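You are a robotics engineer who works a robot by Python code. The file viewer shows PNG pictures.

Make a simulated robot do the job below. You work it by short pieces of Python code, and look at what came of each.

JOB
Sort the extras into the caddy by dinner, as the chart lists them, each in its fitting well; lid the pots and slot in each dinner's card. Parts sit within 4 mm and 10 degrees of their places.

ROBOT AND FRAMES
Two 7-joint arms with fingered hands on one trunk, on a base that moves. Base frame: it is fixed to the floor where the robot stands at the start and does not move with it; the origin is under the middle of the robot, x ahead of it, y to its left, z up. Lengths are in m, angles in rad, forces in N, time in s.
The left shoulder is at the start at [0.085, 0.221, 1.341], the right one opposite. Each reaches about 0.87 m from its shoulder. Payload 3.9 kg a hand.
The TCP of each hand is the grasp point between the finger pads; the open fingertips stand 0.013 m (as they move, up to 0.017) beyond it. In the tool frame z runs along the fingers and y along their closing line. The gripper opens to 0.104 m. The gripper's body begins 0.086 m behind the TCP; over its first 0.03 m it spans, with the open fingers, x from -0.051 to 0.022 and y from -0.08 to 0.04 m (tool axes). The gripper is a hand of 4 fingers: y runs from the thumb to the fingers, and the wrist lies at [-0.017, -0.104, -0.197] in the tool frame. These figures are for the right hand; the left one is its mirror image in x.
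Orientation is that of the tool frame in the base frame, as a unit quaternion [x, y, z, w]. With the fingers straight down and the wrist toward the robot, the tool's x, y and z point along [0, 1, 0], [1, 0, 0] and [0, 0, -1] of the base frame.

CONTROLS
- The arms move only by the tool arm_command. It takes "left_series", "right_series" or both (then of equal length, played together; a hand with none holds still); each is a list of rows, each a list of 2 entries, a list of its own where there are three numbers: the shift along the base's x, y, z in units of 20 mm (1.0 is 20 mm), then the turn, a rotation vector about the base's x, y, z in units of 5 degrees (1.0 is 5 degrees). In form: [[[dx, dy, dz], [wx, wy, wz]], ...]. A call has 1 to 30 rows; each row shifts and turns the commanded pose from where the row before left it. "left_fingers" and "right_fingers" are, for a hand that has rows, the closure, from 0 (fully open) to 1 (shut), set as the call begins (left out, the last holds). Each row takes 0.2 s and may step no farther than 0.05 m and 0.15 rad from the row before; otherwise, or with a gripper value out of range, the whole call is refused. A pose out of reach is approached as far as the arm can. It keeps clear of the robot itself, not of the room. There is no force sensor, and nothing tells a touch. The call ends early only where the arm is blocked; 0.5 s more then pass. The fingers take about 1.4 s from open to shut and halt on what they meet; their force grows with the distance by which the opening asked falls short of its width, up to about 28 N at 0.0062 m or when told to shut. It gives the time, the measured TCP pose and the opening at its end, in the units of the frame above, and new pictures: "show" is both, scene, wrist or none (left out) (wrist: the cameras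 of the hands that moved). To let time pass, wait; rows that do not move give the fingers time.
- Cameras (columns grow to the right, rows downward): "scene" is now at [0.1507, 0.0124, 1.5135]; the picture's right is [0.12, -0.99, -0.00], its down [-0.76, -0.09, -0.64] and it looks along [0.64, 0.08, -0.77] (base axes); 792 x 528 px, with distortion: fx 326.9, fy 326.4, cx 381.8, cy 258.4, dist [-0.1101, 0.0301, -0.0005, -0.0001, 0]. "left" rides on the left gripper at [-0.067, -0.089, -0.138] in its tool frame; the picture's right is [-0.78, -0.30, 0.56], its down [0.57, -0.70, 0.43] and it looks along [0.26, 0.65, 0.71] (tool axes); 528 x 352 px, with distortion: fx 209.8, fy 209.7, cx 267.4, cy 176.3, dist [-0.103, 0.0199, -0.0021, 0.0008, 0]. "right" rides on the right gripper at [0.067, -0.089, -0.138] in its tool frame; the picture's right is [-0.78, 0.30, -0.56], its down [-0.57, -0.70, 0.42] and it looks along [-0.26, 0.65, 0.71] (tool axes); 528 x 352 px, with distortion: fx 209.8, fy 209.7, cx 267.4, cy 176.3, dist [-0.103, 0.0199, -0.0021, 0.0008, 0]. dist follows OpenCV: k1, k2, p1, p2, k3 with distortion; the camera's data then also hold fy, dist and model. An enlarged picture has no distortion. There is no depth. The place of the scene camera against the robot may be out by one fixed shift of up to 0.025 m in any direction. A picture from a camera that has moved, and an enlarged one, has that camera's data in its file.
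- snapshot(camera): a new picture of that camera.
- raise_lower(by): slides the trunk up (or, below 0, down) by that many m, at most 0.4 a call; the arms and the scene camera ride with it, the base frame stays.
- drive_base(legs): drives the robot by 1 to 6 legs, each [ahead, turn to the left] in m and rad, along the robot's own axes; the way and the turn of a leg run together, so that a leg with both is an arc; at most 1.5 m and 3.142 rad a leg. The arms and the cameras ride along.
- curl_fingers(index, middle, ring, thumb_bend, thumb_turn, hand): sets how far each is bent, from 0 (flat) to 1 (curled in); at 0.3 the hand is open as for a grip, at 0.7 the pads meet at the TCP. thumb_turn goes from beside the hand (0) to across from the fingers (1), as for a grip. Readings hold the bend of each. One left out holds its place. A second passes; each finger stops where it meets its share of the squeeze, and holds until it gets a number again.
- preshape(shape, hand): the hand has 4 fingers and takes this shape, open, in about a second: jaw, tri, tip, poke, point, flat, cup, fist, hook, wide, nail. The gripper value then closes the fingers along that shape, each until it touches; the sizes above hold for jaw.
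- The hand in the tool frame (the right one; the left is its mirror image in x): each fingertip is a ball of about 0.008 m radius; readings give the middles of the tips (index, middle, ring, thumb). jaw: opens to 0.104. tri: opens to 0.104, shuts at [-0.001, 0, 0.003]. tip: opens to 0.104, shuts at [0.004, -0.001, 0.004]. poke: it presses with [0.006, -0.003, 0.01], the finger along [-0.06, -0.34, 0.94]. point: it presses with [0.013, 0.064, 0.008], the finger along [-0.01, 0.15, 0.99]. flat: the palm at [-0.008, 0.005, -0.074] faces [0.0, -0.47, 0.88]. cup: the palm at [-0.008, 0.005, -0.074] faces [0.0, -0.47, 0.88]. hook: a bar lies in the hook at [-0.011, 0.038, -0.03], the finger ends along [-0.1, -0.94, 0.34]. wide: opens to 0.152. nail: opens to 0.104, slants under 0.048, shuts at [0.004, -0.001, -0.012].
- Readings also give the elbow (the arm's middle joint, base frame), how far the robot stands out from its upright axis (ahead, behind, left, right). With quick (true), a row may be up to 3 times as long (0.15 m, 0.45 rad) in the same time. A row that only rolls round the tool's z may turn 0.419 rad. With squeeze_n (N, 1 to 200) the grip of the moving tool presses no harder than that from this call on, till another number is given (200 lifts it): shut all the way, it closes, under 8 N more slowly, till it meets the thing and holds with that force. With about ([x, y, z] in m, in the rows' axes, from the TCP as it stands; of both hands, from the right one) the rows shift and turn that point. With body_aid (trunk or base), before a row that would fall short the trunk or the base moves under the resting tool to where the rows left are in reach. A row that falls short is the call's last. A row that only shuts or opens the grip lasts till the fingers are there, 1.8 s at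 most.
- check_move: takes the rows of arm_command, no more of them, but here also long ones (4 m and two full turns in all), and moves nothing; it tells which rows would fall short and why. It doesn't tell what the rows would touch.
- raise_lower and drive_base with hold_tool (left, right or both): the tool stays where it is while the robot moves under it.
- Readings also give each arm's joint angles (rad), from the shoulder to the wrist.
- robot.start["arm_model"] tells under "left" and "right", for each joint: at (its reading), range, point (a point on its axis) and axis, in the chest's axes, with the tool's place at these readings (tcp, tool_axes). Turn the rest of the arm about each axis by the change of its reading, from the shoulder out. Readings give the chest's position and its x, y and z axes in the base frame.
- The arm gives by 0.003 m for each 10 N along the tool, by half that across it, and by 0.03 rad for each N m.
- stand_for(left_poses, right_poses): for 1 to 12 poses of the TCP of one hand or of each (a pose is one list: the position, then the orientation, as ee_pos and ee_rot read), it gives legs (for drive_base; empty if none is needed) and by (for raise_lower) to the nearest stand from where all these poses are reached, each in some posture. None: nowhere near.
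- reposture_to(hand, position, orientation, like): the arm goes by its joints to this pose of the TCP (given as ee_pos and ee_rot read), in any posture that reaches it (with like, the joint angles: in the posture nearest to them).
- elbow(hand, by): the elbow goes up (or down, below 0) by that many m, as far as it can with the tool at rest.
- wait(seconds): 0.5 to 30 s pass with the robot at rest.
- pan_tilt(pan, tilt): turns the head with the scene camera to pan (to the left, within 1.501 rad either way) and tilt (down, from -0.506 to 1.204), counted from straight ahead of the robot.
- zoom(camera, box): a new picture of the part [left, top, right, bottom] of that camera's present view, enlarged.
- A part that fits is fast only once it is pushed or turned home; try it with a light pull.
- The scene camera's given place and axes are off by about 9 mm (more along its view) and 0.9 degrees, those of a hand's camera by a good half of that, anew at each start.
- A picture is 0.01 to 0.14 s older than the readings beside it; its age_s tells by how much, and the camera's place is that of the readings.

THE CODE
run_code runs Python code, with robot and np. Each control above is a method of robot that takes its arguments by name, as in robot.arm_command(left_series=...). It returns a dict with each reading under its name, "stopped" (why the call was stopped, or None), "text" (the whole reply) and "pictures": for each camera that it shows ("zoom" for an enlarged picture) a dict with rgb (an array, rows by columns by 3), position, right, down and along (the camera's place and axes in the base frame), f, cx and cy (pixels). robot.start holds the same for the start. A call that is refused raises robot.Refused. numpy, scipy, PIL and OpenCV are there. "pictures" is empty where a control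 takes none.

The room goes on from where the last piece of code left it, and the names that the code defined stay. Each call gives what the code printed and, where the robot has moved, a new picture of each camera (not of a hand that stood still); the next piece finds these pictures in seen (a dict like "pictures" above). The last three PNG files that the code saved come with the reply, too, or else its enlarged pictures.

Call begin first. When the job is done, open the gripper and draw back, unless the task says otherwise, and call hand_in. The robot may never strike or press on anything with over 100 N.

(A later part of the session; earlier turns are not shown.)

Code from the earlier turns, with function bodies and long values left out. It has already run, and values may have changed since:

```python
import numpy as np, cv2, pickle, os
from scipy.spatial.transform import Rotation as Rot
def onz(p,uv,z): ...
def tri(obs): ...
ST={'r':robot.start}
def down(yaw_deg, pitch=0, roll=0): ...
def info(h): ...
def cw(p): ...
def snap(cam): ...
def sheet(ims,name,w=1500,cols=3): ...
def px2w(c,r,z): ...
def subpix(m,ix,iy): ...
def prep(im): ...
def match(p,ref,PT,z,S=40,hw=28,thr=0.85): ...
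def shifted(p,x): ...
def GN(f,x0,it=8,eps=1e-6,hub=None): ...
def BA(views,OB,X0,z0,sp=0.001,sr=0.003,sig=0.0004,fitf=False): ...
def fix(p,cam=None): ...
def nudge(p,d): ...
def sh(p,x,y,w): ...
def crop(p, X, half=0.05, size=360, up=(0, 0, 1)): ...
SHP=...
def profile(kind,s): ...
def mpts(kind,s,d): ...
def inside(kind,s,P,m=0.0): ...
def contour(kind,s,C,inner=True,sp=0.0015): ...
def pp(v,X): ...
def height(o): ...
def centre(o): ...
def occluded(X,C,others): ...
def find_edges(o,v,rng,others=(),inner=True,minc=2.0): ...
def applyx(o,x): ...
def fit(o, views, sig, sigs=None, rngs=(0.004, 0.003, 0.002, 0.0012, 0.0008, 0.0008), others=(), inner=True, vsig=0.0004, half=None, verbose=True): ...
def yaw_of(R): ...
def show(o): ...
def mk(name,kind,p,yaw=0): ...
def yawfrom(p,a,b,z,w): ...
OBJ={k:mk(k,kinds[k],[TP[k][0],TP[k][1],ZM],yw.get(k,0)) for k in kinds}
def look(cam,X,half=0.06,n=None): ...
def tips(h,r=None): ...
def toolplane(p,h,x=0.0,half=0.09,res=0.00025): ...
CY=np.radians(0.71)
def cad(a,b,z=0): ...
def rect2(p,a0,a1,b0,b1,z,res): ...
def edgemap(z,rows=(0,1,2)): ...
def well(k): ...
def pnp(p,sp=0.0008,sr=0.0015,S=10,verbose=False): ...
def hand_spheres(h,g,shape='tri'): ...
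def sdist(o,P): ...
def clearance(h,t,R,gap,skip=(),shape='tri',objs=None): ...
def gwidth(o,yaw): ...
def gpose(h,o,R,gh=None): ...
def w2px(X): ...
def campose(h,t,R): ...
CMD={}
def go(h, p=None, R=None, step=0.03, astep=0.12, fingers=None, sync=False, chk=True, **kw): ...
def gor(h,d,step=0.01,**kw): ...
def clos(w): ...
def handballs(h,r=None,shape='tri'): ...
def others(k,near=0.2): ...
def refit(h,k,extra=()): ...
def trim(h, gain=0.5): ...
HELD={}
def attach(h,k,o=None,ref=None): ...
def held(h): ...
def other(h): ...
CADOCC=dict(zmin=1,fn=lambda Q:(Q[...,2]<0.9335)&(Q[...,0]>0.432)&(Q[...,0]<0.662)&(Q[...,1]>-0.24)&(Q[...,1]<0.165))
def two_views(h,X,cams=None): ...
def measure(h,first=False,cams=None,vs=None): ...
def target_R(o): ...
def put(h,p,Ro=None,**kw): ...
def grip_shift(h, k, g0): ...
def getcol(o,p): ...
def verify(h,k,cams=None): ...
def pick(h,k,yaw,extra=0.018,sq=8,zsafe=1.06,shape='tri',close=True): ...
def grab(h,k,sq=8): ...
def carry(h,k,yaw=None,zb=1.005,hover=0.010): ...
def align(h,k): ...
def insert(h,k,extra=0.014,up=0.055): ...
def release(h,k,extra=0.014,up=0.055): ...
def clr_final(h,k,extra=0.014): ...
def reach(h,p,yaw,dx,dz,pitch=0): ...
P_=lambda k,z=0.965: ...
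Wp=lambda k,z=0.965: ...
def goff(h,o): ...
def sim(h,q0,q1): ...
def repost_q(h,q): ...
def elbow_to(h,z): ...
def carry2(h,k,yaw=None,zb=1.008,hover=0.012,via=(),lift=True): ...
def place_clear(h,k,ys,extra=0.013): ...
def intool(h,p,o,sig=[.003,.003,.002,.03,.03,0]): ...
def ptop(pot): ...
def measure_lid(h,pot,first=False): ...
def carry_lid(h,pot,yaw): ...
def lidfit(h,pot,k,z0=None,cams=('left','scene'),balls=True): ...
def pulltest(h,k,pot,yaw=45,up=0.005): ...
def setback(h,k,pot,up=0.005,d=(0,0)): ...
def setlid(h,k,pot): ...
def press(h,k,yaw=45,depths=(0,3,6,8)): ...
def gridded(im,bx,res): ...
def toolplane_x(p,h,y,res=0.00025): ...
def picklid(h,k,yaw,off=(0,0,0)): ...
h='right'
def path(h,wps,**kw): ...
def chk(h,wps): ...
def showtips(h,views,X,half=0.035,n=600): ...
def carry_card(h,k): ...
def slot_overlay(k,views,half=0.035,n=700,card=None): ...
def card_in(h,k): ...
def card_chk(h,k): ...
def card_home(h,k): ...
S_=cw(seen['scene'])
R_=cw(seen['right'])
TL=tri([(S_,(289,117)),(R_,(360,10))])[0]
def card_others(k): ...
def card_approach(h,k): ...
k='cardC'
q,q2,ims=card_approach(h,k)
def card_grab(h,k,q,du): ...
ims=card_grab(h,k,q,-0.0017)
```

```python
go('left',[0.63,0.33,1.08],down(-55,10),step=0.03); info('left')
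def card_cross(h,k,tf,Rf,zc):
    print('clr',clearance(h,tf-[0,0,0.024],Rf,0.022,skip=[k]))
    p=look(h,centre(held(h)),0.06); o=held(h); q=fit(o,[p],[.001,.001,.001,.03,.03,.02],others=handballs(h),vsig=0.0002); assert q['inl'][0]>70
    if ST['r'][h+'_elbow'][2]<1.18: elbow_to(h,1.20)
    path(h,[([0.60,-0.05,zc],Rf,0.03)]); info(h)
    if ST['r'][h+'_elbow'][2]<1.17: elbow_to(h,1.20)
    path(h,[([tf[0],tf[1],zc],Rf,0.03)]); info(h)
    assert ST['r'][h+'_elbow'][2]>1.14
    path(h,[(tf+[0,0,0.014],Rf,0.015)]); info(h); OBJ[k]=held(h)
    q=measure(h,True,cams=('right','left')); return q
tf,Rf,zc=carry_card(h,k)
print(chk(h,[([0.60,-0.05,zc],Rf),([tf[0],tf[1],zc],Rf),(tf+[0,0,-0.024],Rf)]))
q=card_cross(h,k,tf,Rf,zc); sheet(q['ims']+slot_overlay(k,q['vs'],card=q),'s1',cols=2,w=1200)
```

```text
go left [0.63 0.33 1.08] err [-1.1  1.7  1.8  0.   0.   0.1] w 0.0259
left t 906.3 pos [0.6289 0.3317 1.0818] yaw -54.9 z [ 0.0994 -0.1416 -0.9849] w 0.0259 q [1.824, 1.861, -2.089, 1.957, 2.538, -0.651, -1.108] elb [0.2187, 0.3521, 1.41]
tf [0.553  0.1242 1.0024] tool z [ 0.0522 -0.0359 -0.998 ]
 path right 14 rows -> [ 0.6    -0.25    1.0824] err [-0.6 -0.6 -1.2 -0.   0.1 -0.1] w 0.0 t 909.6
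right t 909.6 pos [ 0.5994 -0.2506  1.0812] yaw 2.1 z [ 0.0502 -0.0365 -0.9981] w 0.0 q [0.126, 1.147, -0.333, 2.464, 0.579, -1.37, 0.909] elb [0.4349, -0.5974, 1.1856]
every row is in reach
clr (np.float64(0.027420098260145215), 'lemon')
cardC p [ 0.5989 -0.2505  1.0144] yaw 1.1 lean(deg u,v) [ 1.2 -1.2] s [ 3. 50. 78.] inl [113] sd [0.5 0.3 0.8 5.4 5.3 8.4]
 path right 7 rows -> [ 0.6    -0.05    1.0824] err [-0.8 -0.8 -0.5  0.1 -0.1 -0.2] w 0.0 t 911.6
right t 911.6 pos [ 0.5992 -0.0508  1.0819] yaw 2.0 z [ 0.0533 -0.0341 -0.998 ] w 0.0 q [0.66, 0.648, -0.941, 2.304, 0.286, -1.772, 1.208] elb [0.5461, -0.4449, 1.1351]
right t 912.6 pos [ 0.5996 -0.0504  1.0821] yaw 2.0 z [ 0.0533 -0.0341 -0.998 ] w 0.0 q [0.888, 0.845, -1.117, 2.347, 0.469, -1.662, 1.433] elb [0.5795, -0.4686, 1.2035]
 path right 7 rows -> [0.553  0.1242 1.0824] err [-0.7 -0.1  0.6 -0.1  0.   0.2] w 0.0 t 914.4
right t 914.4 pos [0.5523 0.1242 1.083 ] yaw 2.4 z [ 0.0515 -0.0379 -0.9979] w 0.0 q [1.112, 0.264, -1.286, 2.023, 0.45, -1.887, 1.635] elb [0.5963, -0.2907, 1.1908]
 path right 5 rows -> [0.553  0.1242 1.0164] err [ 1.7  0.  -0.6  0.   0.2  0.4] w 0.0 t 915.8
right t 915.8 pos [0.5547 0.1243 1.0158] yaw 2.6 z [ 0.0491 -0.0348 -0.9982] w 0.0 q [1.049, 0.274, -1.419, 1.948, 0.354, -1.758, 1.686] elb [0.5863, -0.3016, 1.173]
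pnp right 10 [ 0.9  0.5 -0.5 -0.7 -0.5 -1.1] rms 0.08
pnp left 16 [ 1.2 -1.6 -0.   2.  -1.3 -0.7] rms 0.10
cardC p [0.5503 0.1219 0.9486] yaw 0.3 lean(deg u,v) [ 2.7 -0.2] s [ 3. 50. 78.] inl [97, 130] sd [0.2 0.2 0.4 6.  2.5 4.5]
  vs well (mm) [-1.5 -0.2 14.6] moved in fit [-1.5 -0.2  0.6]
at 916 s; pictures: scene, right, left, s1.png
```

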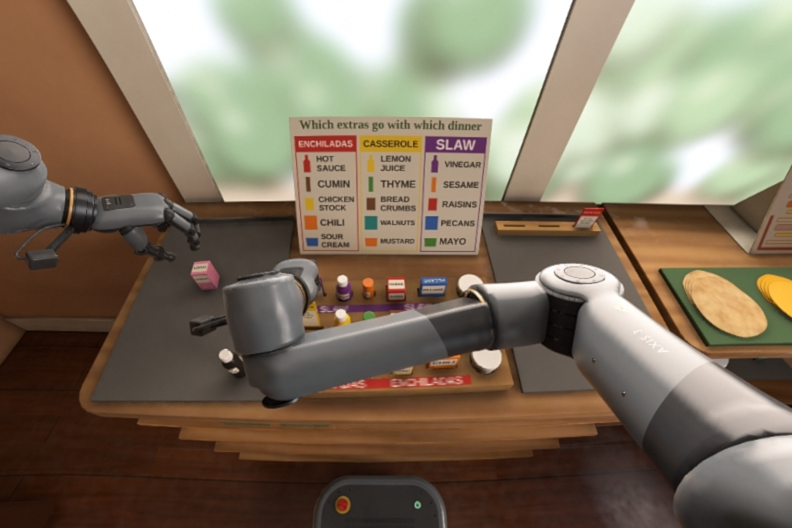

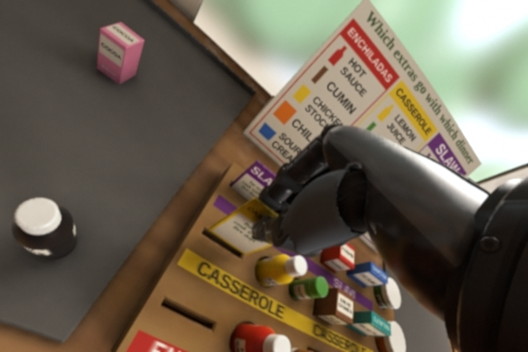

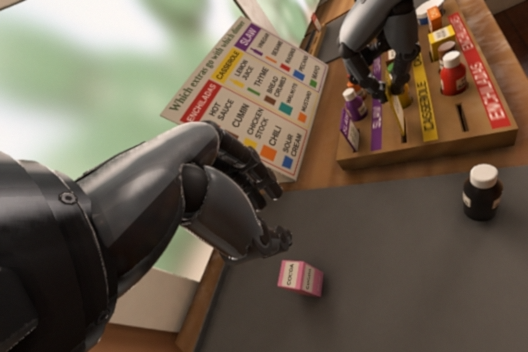

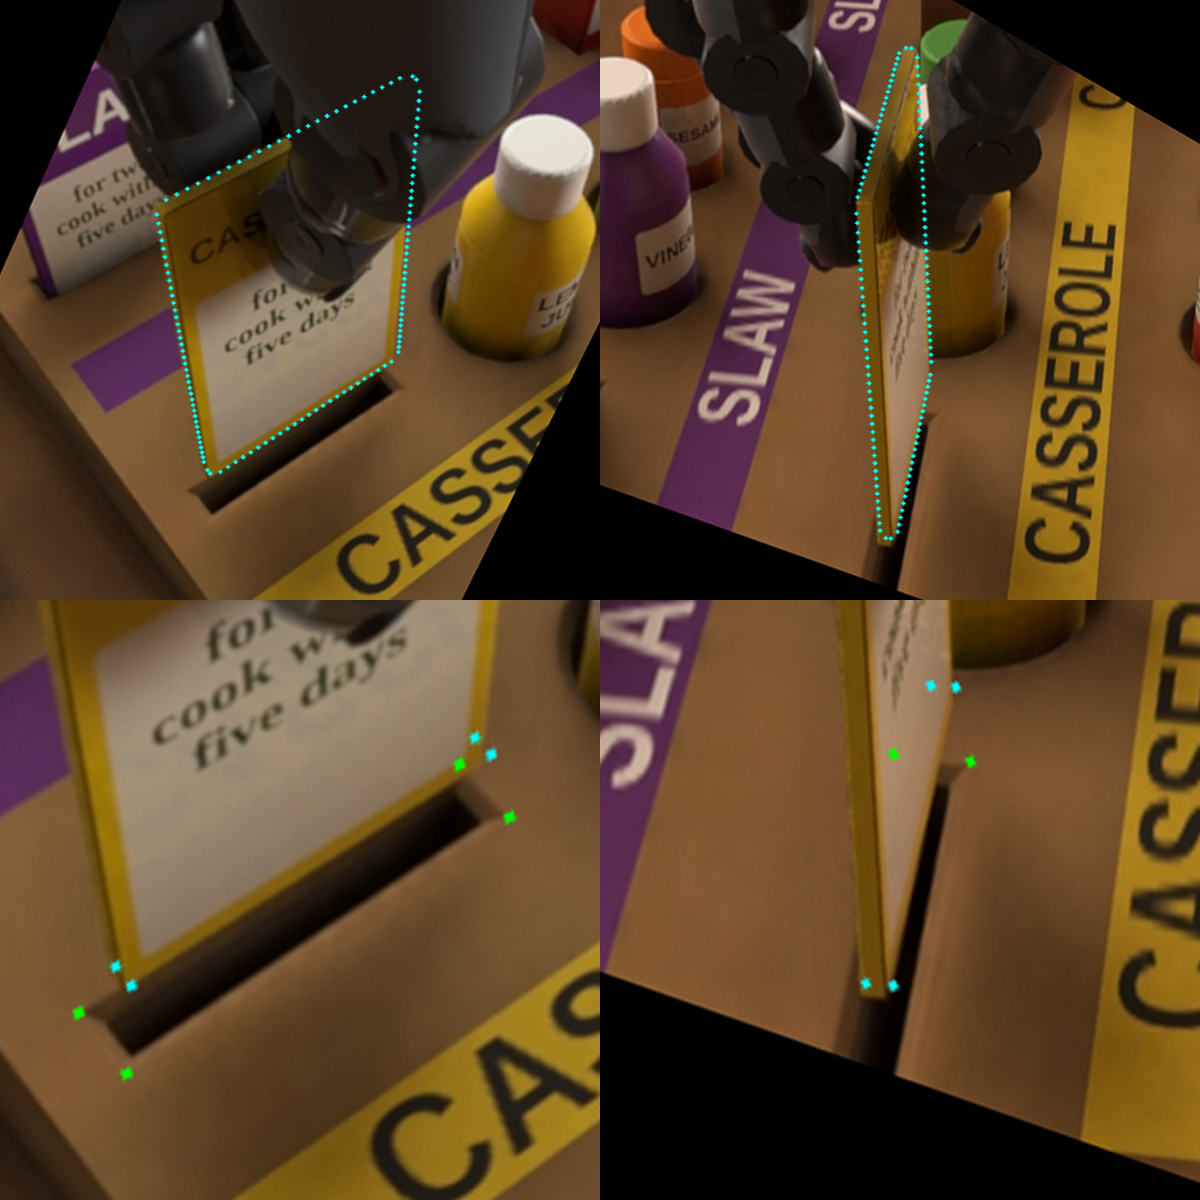

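```python
qq=fit(q,q['vs'],[.002,.002,.003,.02,.02,.02],sigs=[0,0.001,0.004],others=others(k)+handballs(h)+[CADOCC],vsig=0.00015,rngs=(.003,.002,.0015,.001,.0008))
ims=qq['ims']
put(h,well(k)+[0,0,0.007],step=0.005,astep=0.03)
q=measure(h,cams=('right','left'))
qq=fit(q,q['vs'],[.002,.002,.003,.02,.02,.02],sigs=[0,0.001,0.004],others=others(k)+handballs(h)+[CADOCC],vsig=0.00015,rngs=(.003,.002,.0015,.001,.0008)); print(np.round((qq['p']-well(k))*1000,1))
sheet(qq['ims']+slot_overlay(k,q['vs'],card=qq),'s1',cols=2,w=1400)
```

```text
cardC p [0.5505 0.1225 0.9477] yaw 0.2 lean(deg u,v) [ 2.4 -0.1] s [ 3.  48.6 79.5] inl [113, 133] sd [0.2 0.3 0.7 5.9 3.5 4.3]
 go right [0.5513 0.1247 1.0089] err [1.1 0.6 0.6 0.2 0.  0.3] w 0.0
pnp right 9 [-0.1 -0.7 -1.  -1.   0.4 -1.9] rms 0.09
pnp left 14 [ 1.1 -1.5  0.1  2.  -1.5 -0.4] rms 0.11
cardC p [0.5508 0.1203 0.9415] yaw 0.3 lean(deg u,v) [-0.5  1.3] s [ 3. 50. 78.] inl [85, 135] sd [0.2 0.2 0.4 5.5 2.4 3.8]
  vs well (mm) [-1.1 -1.8  7.5] moved in fit [-1.1 -1.8  0.5]
cardC p [0.5509 0.1207 0.941 ] yaw 0.2 lean(deg u,v) [-0.7  1.5] s [ 3.  48.7 79.6] inl [113, 138] sd [0.2 0.3 0.7 5.6 3.  4. ]
[-0.9 -1.3  7. ]
at 917 s; pictures: scene, right, s1.png
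```

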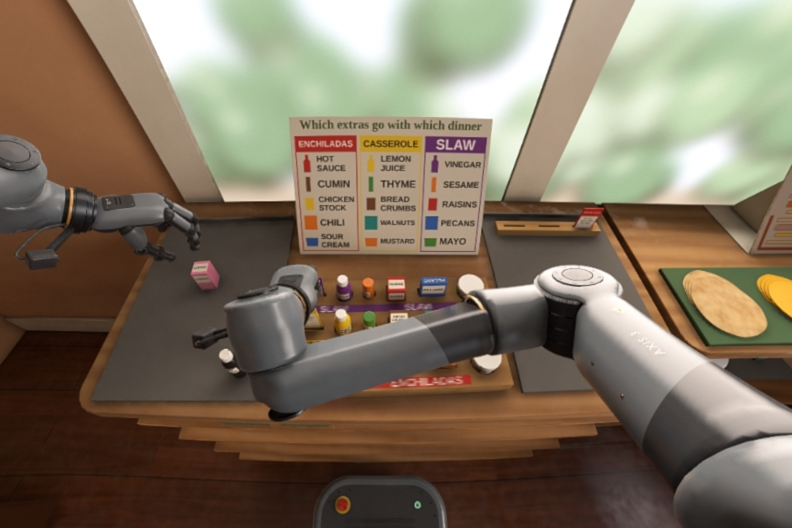

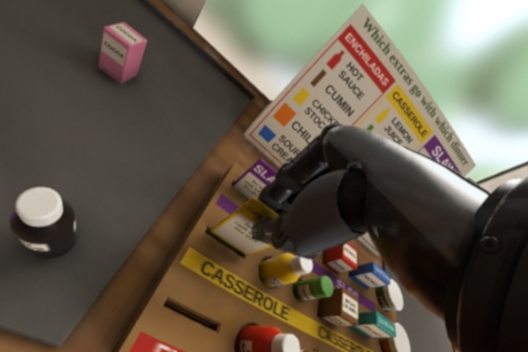

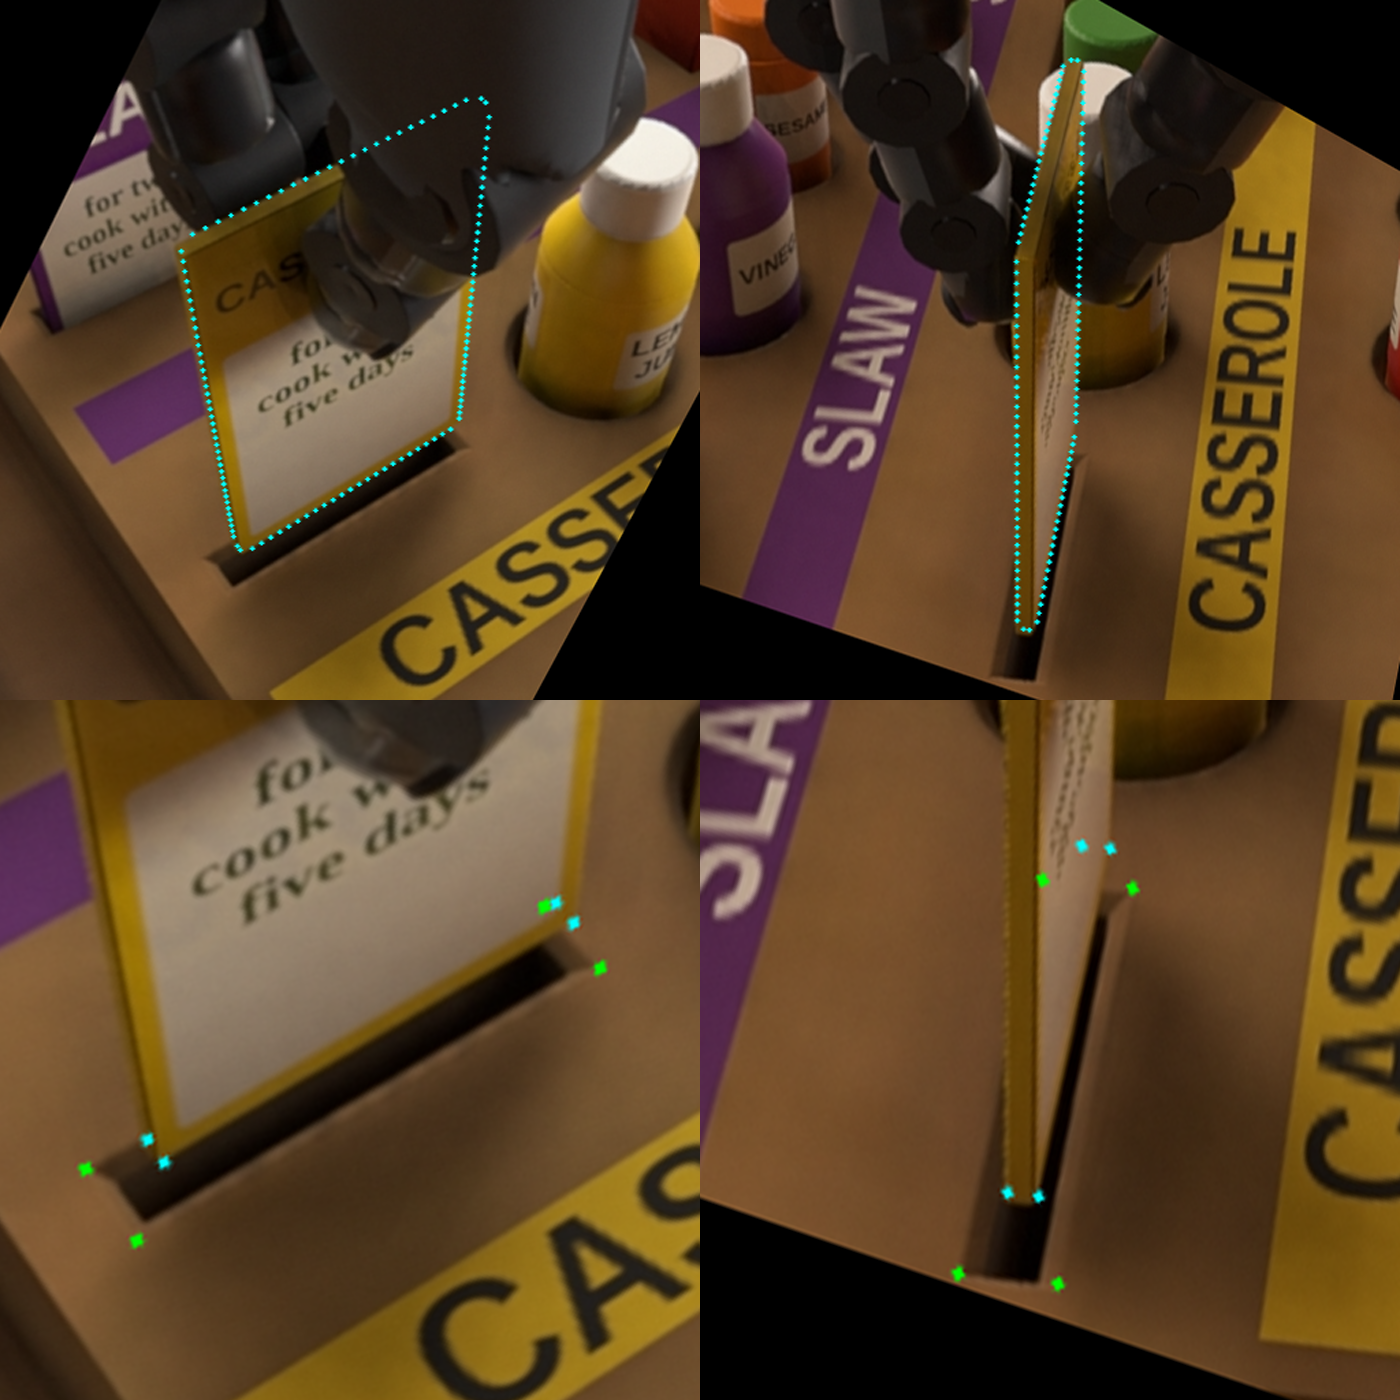

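```python
CS=np.array([0.003,0.0495,0.0796]); SHP['card']=list(CS)
qq['s']=CS.copy(); OBJ[k]=qq; attach(h,k)
OBJ['cardE']=dict(OBJ['cardE'],s=CS.copy()); OBJ['cardE']['p']=np.r_[OBJ['cardE']['p'][:2],0.9075]
OBJ['cardS']=dict(OBJ['cardS'],s=CS.copy()); OBJ['cardS']['p']=OBJ['cardS']['p']-[0,0,0.0016]
q,vs=card_in(h,k); sheet(q['ims']+slot_overlay(k,vs),'s1',cols=2,w=1200); info(h)
```

```text
go right [0.5531 0.1242 1.0045] err [ 1.3 -0.   0.3 -0.1  0.2  0.3] w 0.0
pnp right 8 [-0.8 -0.3 -0.9 -0.1  0.8 -2.5] rms 0.09
pnp left 13 [ 1.2 -1.6 -0.1  1.6 -1.7 -0.6] rms 0.12
cardC p [0.5519 0.1207 0.9359] yaw 0.8 lean(deg u,v) [0.3 0.4] s [ 3.  49.5 79.6] inl [98, 122] sd [0.2 0.2 0.4 5.3 2.3 3.8]
  vs well (mm) [ 0.1 -1.3  1.9] moved in fit [ 0.1 -1.3 -0.6]
 go right [0.5526 0.1245 1.0036] err [-0.6  0.   2.3 -0.   0.2  0.5] w 0.0
 go right [0.5526 0.1245 0.9986] err [ 0.9 -0.7  0.3  0.   0.2  0.5] w 0.0
 go right [0.5526 0.1245 0.9926] err [ 1.1 -0.6 -0.7 -0.   0.2  0.5] w 0.0
pnp right 8 [ 0.7 -0.3 -0.5 -0.5 -0.  -1.8] rms 0.10
pnp left 12 [ 1.1 -1.5 -0.2  1.6 -1.7 -0.7] rms 0.12
cardC p [0.5522 0.1221 0.9241] yaw 0.8 lean(deg u,v) [-0.3  0.1] s [ 3.  49.5 79.6] inl [55, 97] sd [0.3 0.3 0.5 7.1 4.8 5.3]
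  mid check [0.3 0.6 0.1] vs well [ 0.3  0.1 -9.9]
right t 920.0 pos [0.5537 0.1239 0.9919] yaw 3.4 z [ 0.0903 -0.0056 -0.9959] w 0.0 q [1.014, 0.295, -1.487, 1.939, 0.258, -1.686, 1.724] elb [0.5794, -0.3154, 1.1632]
at 920 s; pictures: scene, right, s1.png
```

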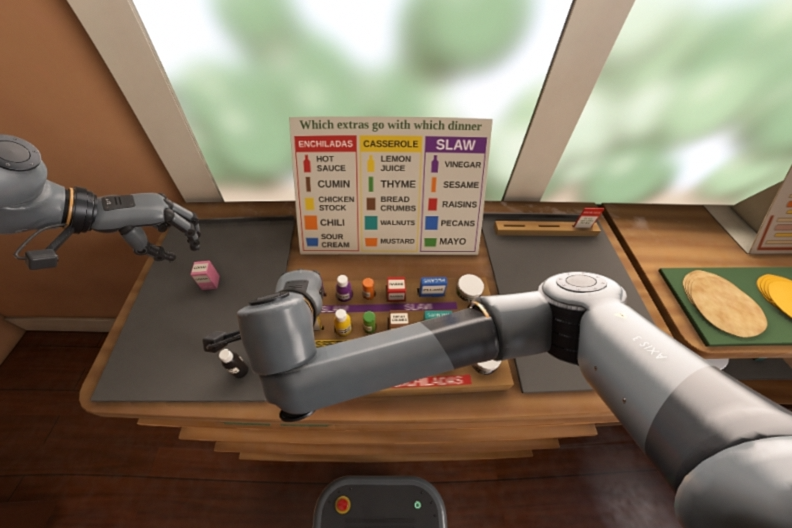

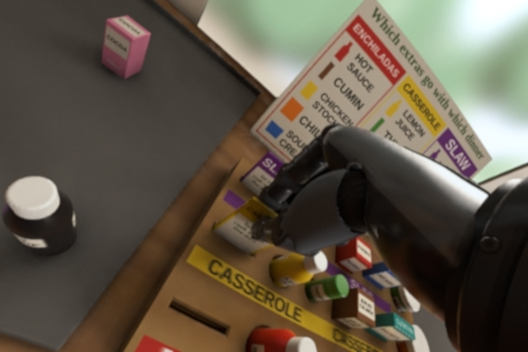

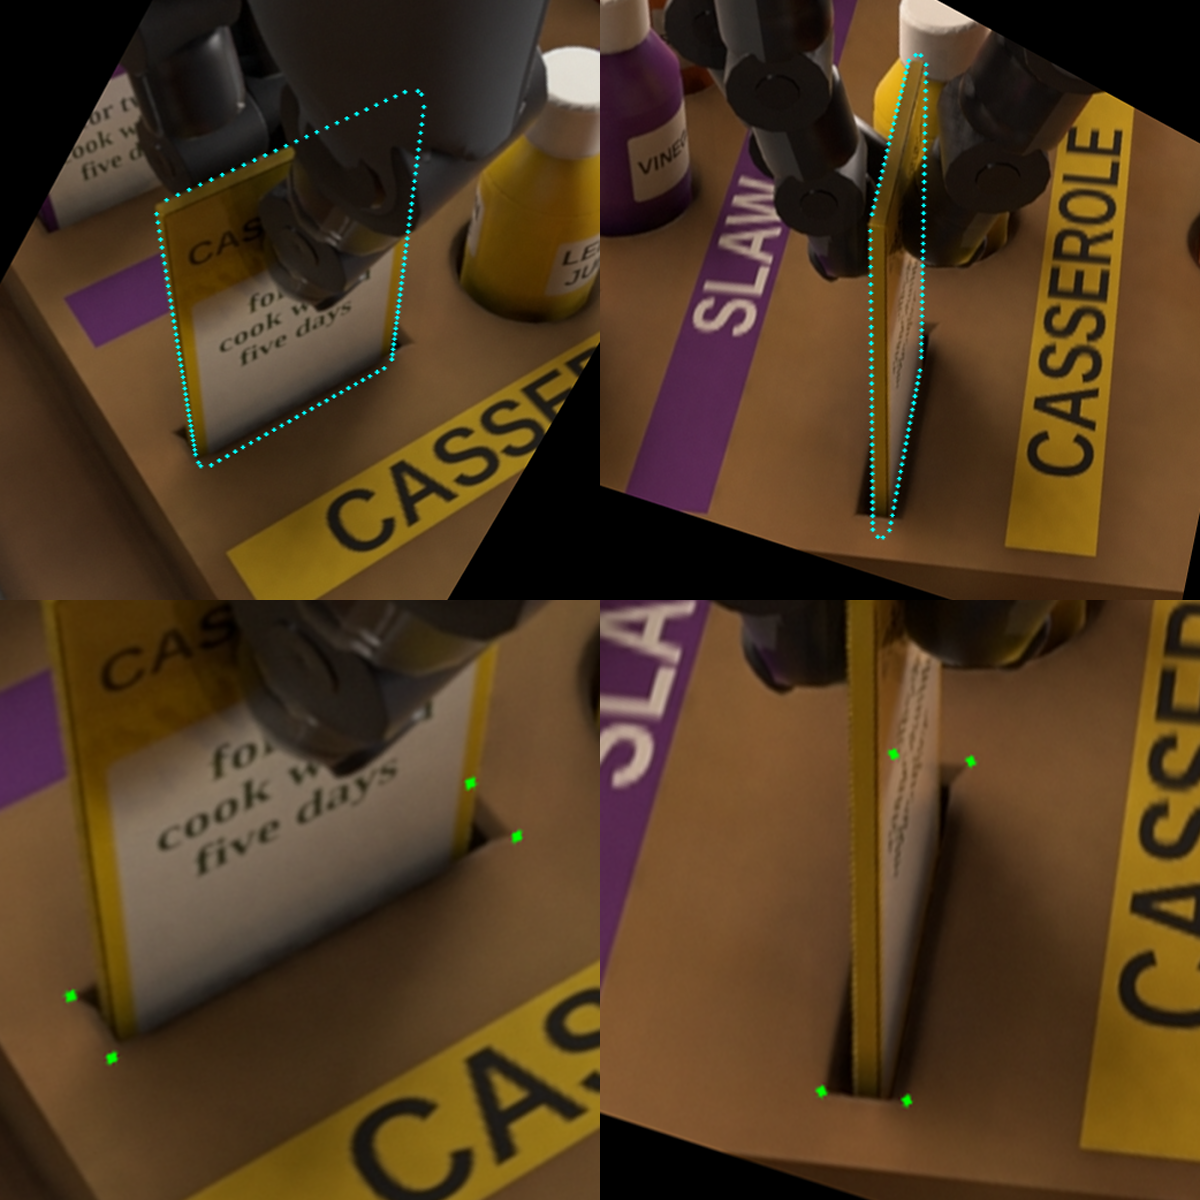

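```python
print(clearance(h,CMD[h][0]-[0,0,0.015],CMD[h][1],0.022,skip=[k]))
ims=card_home(h,k); sheet(ims,'s1',cols=2,w=1200); info(h)
```

```text
(np.float64(0.025600548780940514), 'lemon')
 go right [0.5526 0.1245 0.9846] err [-0.8 -0.5  0.1 -0.   0.2  0.5] w 0.0
pnp right 8 [ 0.3 -0.5 -1.2 -0.1  0.2 -2. ] rms 0.09
pnp left 12 [ 1.2 -1.5 -0.2  1.6 -1.8 -0.8] rms 0.11
cardC p [0.552  0.1219 0.9156] yaw 0.1 lean(deg u,v) [-0.6  0.1] s [ 3.  49.5 79.6] inl [52, 92] sd [0.3 0.3 0.5 8.2 5.8 5.3]
  check [ 0.2  0.4 -0.4] vs well [  0.2  -0.1 -18.4]
 go right [0.5526 0.1245 0.9787] err [ 0.9 -0.2 -0.3  0.1  0.1  0.5] w 0.0
pnp right 8 [ 0.6 -0.3 -1.6  0.5  0.2 -2.1] rms 0.09
pnp left 11 [ 1.2 -1.5 -0.2  1.6 -1.6 -0.8] rms 0.12
cardC p [0.5523 0.1218 0.9106] yaw -0.1 lean(deg u,v) [-0.5  0.8] s [ 3.  49.5 79.6] inl [49, 85] sd [0.3 0.3 0.5 8.3 6.5 5.4]
  check [0.4 0.3 0.5] vs well [  0.4  -0.2 -23.4]
 go right [0.5526 0.1245 0.9787] err [ 1.  -0.5 -0.7  0.1  0.1  0.5] w 0.0207
 go right [0.5526 0.1245 0.9907] err [ 1.1  0.9 -0.8  0.   0.2  0.5] w 0.0204
 go right [0.5526 0.1245 1.0307] err [ 0.7 -1.3 -1.3  0.1  0.1  0.5] w 0.0204
pnp right 9 [ 0.3  0.7 -0.9 -1.   0.5 -0.2] rms 0.11
pnp left 16 [ 1.3 -1.4 -0.1  1.8 -1.1 -0.6] rms 0.12
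cardC p [0.5542 0.1217 0.9154] yaw 0.6 lean(deg u,v) [-0.9  1.4] s [ 3.  49.5 79.6] inl [60, 68] sd [0.3 0.3 0.7 7.8 7.3 5.6]
  FINAL vs well [  2.4  -0.3 -18.6]
right t 925.4 pos [0.5534 0.1233 1.0294] yaw 3.4 z [ 0.0905 -0.0028 -0.9959] w 0.0204 q [1.045, 0.297, -1.415, 1.998, 0.311, -1.758, 1.689] elb [0.5885, -0.3074, 1.1735]
at 925 s; pictures: scene, right, s1.png
```

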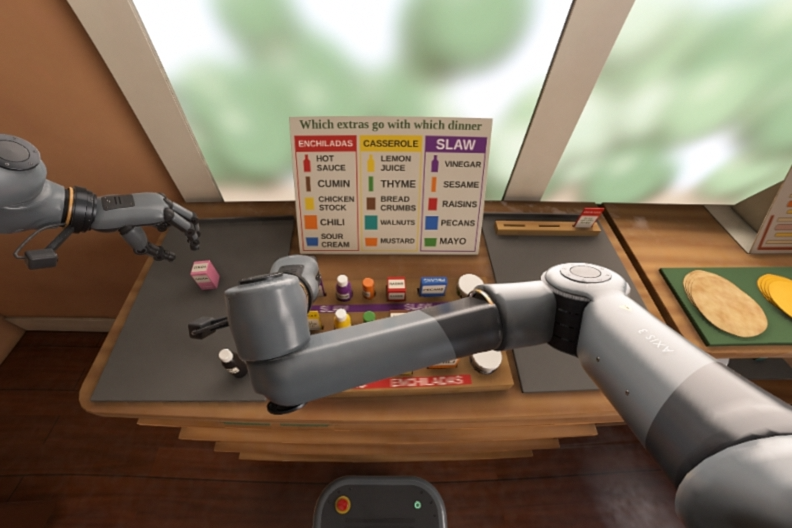

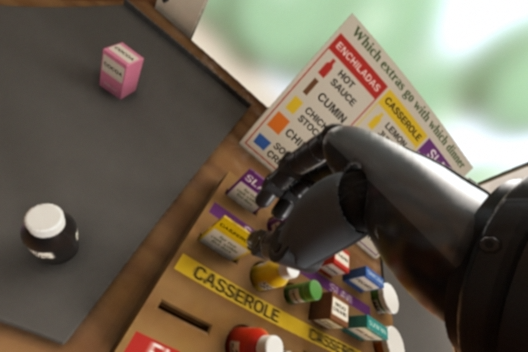

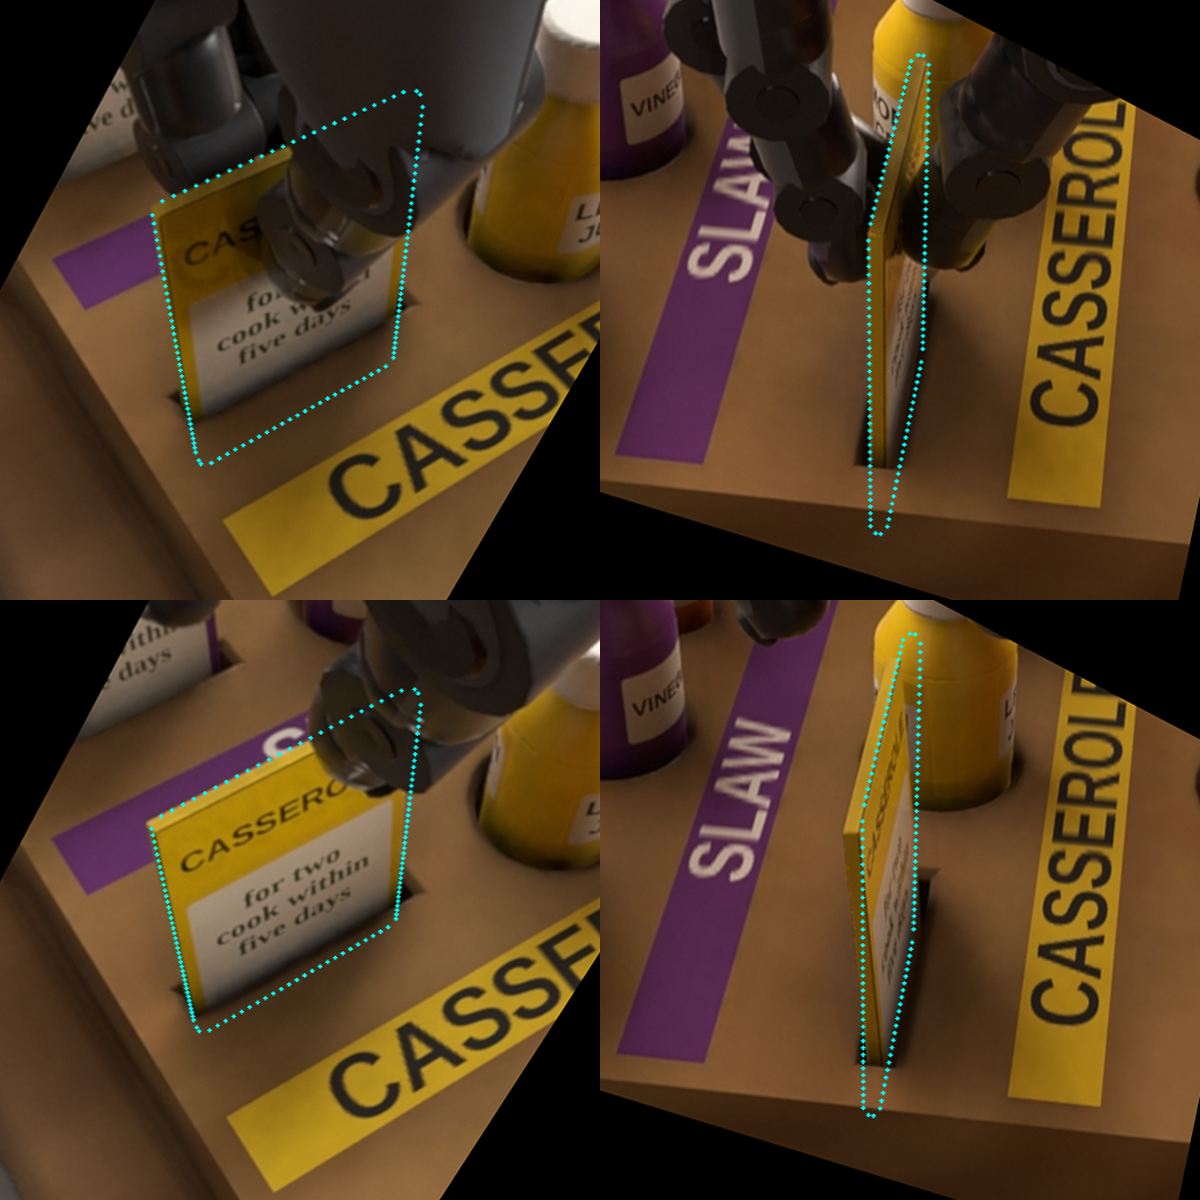

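```python
def card_verify(k,cams=('right','left'),leans=(-3,0,3,5),hb=('right',)):
    W_=well(k); vs=two_views(h,W_+[0,0,0.02],cams); best=None
    for ln in leans:
        o=dict(OBJ[k],p=W_+[0,0,-0.024],R=Rot.from_euler('z',CY)*Rot.from_euler('y',ln,degrees=True))
        oth=others(k)+[CADOCC]
        for x in hb: oth=oth+handballs(x)
        q=fit(o,vs,[.001,.001,.003,.02,.03,.02],others=oth,vsig=0.0002,rngs=(.002,.0015,.001,.0008),verbose=False)
        if best is None or sum(q['inl'])>sum(best['inl']): best=q
    show(best); OBJ[k]=best; print('  base vs slot',np.round((best['p']-W_)*1000,1),'centre',np.round((centre(best)-W_)*1000,1)[:2]); return best
q=card_verify('cardC'); q2=card_verify('cardS'); sheet(q['ims']+q2['ims'],'s1',cols=2,w=1200)
```

```text
pnp right 9 [ 0.3  0.7 -0.9 -1.   0.6 -0.2] rms 0.11
pnp left 16 [ 1.3 -1.4 -0.1  1.8 -1.1 -0.6] rms 0.12
cardC p [0.5522 0.1224 0.9101] yaw 1.2 lean(deg u,v) [3.1 0.1] s [ 3.  49.5 79.6] inl [58, 105] sd [0.2 0.3 0.6 8.  6.8 4.4]
  base vs slot [  0.4   0.3 -23.9] centre [2.5 0.4]
pnp right 4 [ 0.4  0.3 -1.1  0.8  0.4 -1.1] rms 0.12
pnp left 12 [ 1.6 -1.2 -0.3  1.  -0.9 -0.8] rms 0.12
cardS p [0.6261 0.1232 0.9094] yaw 0.9 lean(deg u,v) [ 3.  -0.1] s [ 3.  49.5 79.6] inl [59, 109] sd [0.3 0.3 0.4 6.9 7.4 4.3]
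  base vs slot [  0.2   0.2 -24.6] centre [2.3 0.2]
at 925 s; pictures: s1.png
```

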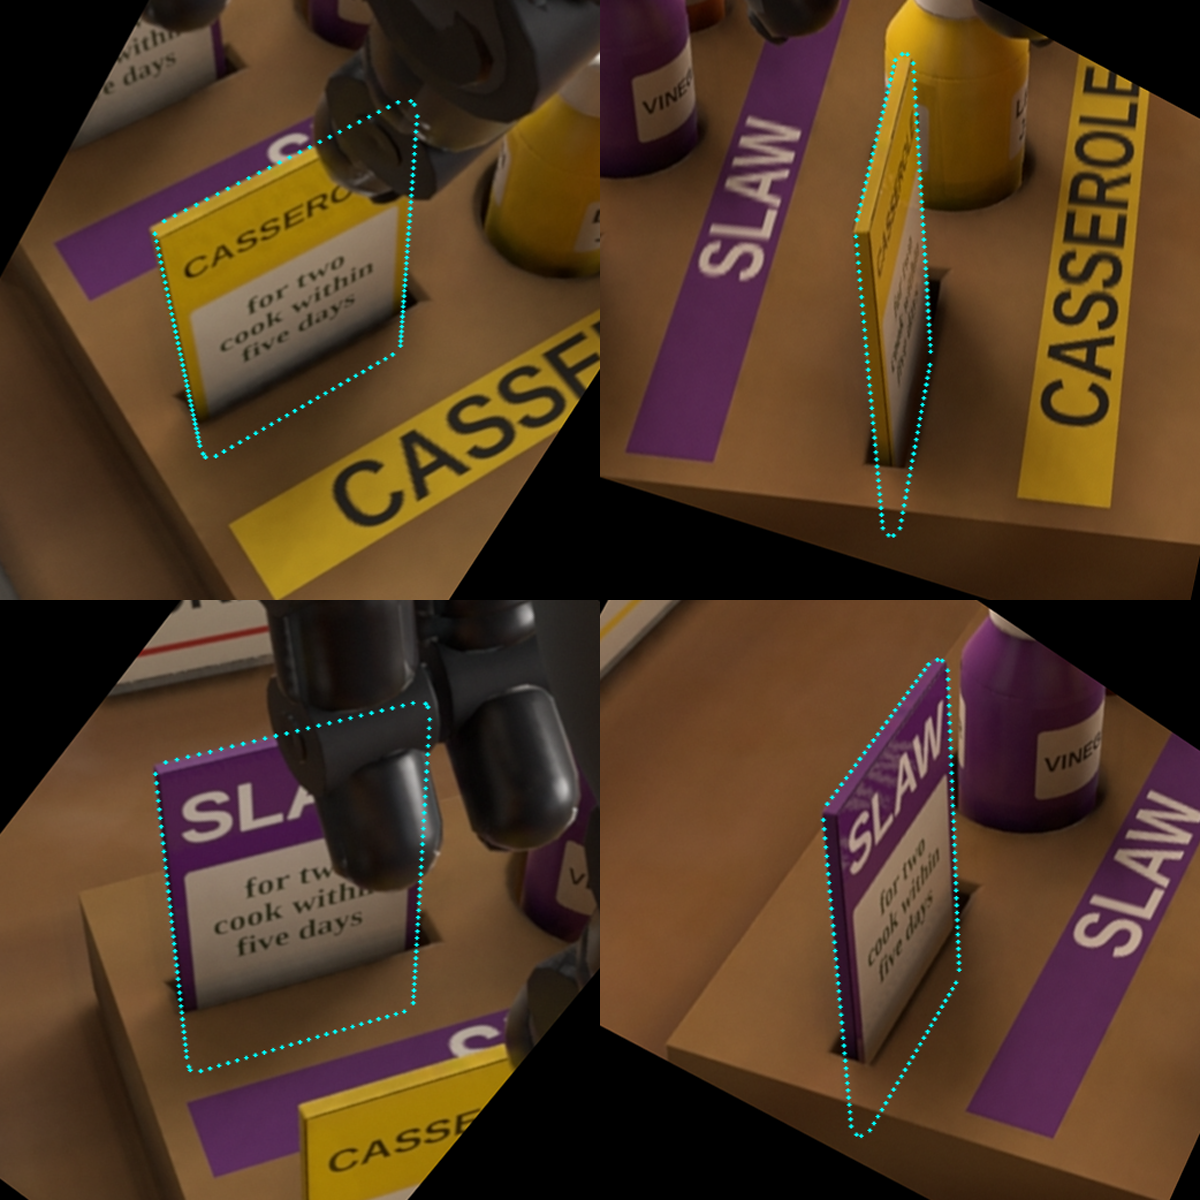

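```python
path(h,[([0.56,0.124,1.07],None,0.02),([0.60,-0.05,1.07],down(0,2),0.03),([0.62,-0.32,1.07],down(-1,2),0.03)]); info(h)
elbow_to(h,1.17)
k='cardE'
def card_others(k): return [OBJ['holder']]
q,q2,ims=card_approach(h,k); sheet(ims,'s1',cols=3,w=1500)
```

```text
path right 19 rows -> [ 0.62 -0.32  1.07] err [ 0.6  0.5  0.7 -0.3 -0.2 -0.3] w 0.0204 t 929.8
right t 929.8 pos [ 0.6206 -0.3195  1.0707] yaw -1.2 z [ 0.0377 -0.0065 -0.9993] w 0.0204 q [0.419, 1.787, -0.754, 2.368, 0.782, -0.794, 1.211] elb [0.4319, -0.6294, 1.3604]
right t 931.5 pos [ 0.621  -0.3194  1.0704] yaw -0.9 z [ 0.0364 -0.0048 -0.9993] w 0.0204 q [-0.005, 1.138, -0.143, 2.325, 0.689, -1.255, 0.764] elb [0.4063, -0.607, 1.1817]
 go right [ 0.745  -0.5297  1.045 ] err [-1.5  1.1 -0.  -0.   0.2  0.1] w 0.0272
right t 933.8 pos [ 0.7435 -0.5287  1.045 ] yaw -0.9 z [ 0.0312 -0.0012 -0.9995] w 0.0272 q [0.391, 1.114, -0.209, 1.443, 1.08, -1.026, 0.098] elb [0.485, -0.5746, 1.2028]
 go right [ 0.8218 -0.5297  1.03  ] err [ 0.1  1.1 -0.6 -0.   0.2  0.1] w 0.0272
cardE p [ 0.8206 -0.5295  0.9075] yaw -1.2 lean(deg u,v) [-0.2  0.2] s [ 3.  49.5 79.6] inl [76, 119, 77] sd [0.5 0.4 0.6 5.  6.8 4.9]
 shift [-0.1  0.7  0. ]
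 go right [ 0.8217 -0.5291  1.0036] err [-0.7 -0.4  0.1 -0.   0.2  0.1] w 0.0272
 go right [ 0.8217 -0.5291  0.9756] err [ 0.6 -0.8  0.2  0.1 -0.3 -0.4] w 0.0272
 go right [ 0.8219 -0.5293  0.9756] err [ 0.4 -0.6  0.4  0.  -0.2 -0.3] w 0.0134
right t 939.1 pos [ 0.8223 -0.5299  0.976 ] yaw -1.4 z [ 0.04    0.0003 -0.9992] w 0.0134 q [0.731, 0.855, -0.391, 0.881, 1.042, -0.874, -0.12] elb [0.5594, -0.4956, 1.194]
cardE p [ 0.8175 -0.5277  0.9089] yaw -1.0 lean(deg u,v) [0.3 0. ] s [ 3.  49.5 79.6] inl [64, 94, 86] sd [0.3 0.4 0.4 5.3 5.9 4.5]
tips mid [ 0.8221 -0.5309  0.972 ] card at grip [ 0.8178 -0.5277  0.9734]
at 939 s; pictures: scene, right, s1.png
```

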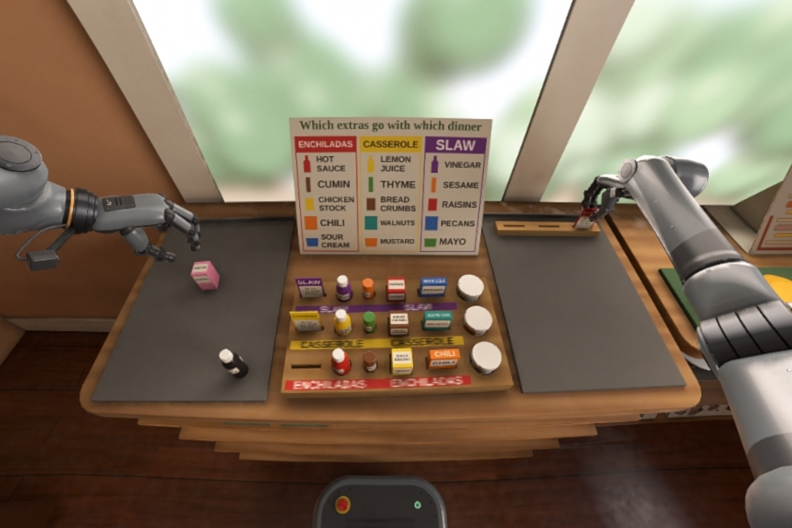

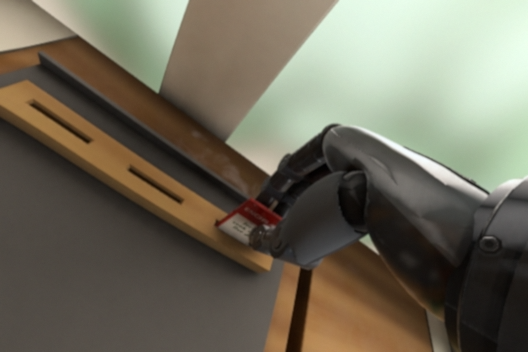

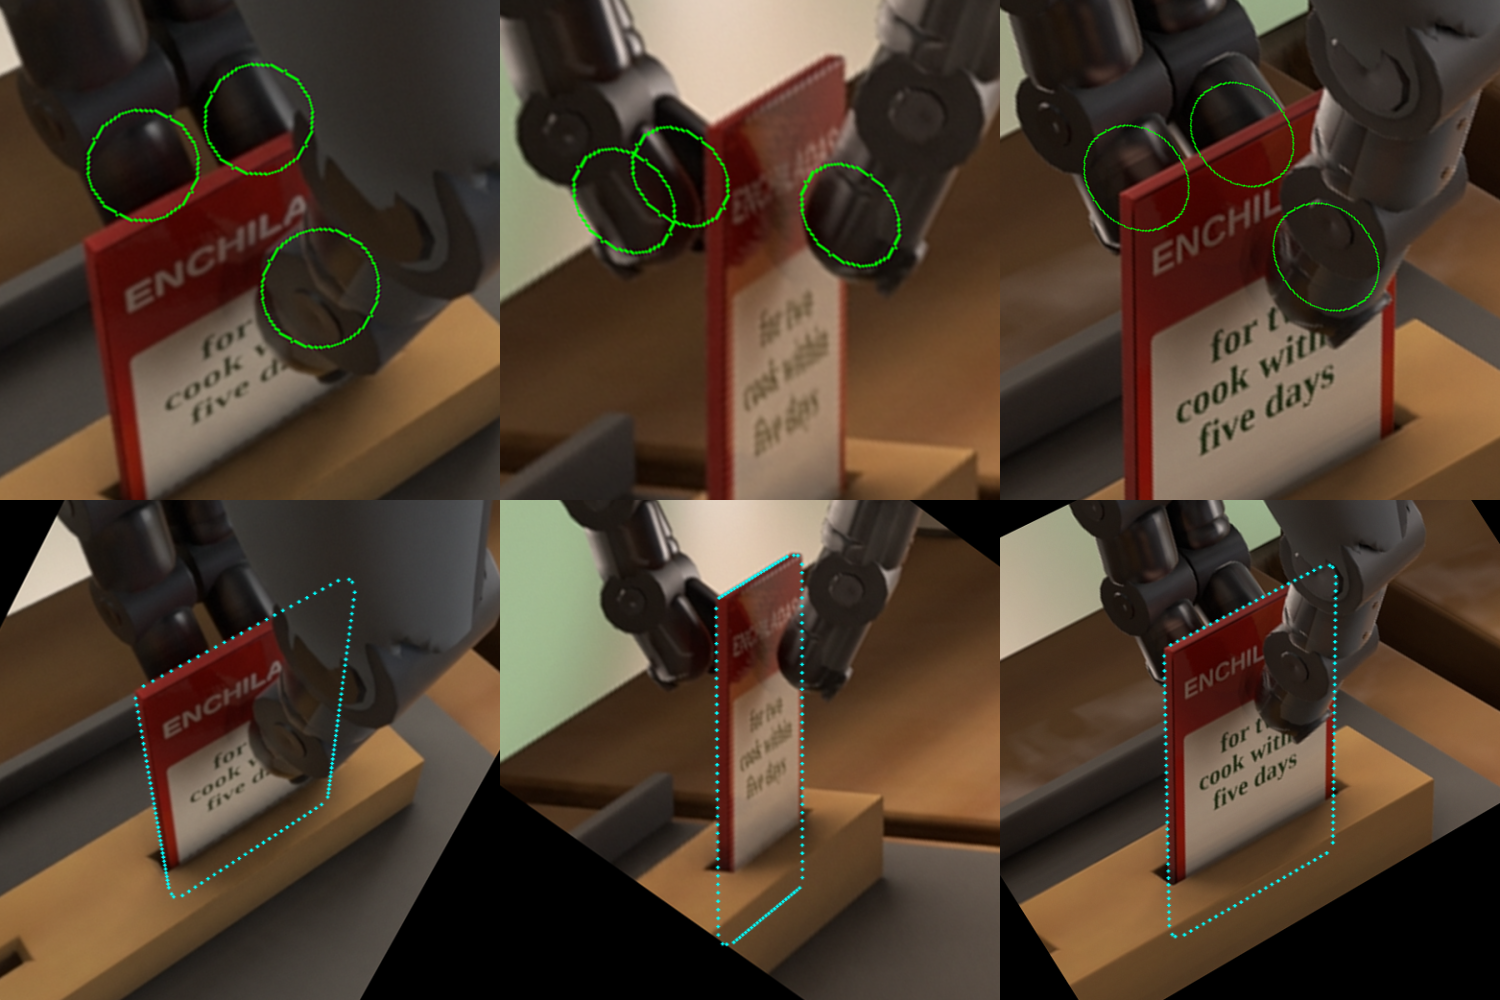

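```python
ims=card_grab(h,k,q,-0.0014); sheet(ims,'s1',cols=3,w=1500)
o=held(h); Ro=target_R(o); kk,pl,Rl=HELD[h]; Rf=Ro*Rl.inv(); tf=well(k)-Rf.apply(pl); zc=tf[2]+0.075
for Rt in (Rf,down(3,5)):
    print(chk(h,[([0.66,-0.45,zc],Rt),([0.60,-0.25,zc],Rt),([0.56,-0.05,zc],Rt),([tf[0]+0.02,0.05,zc],Rt),([tf[0],tf[1],zc],Rt),(tf+[0,0,-0.024],Rt)]))
```

```text
go right [ 0.8205 -0.5293  0.9756] err [ 0.4  0.6 -0.2  0.  -0.2 -0.2] w 0.0142
 go right [ 0.8205 -0.5293  0.9756] err [ 0.2  0.3 -0.2  0.  -0.2 -0.3] w 0.0099
 go right [ 0.8205 -0.5293  0.9756] err [ 0.3  0.3 -0.3  0.  -0.2 -0.2] w 0.0019
 go right [ 0.8205 -0.5293  0.9756] err [ 0.3  0.5 -0.  -0.  -0.3 -0.3] w 0.0003
[[0.0077, 0.0072, 0.0039], [-0.0106, 0.0071, 0.004], [-0.0296, -0.0065, -0.0606], [0.0001, -0.0088, 0.0027]]
 go right [ 0.8205 -0.5293  0.9836] err [ 0.4 -2.9  0.5 -0.  -0.3 -0.3] w 0.0003
 go right [ 0.8205 -0.5293  1.0106] err [-0.3 -0.9  0.7  0.  -0.2 -0.4] w 0.0003
[[0.0077, 0.0072, 0.0039], [-0.0106, 0.0071, 0.004], [-0.03, -0.0053, -0.0633], [0.0001, -0.0088, 0.0027]]
cardE p [ 0.8186 -0.5283  0.9437] yaw -3.0 lean(deg u,v) [ 1.9 -0.4] s [ 3.  49.5 79.6] inl [106, 141] sd [0.7 0.5 0.7 3.8 3.7 5.3]
every row is in reach
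every row is in reach
at 945 s; pictures: scene, right, s1.png
```

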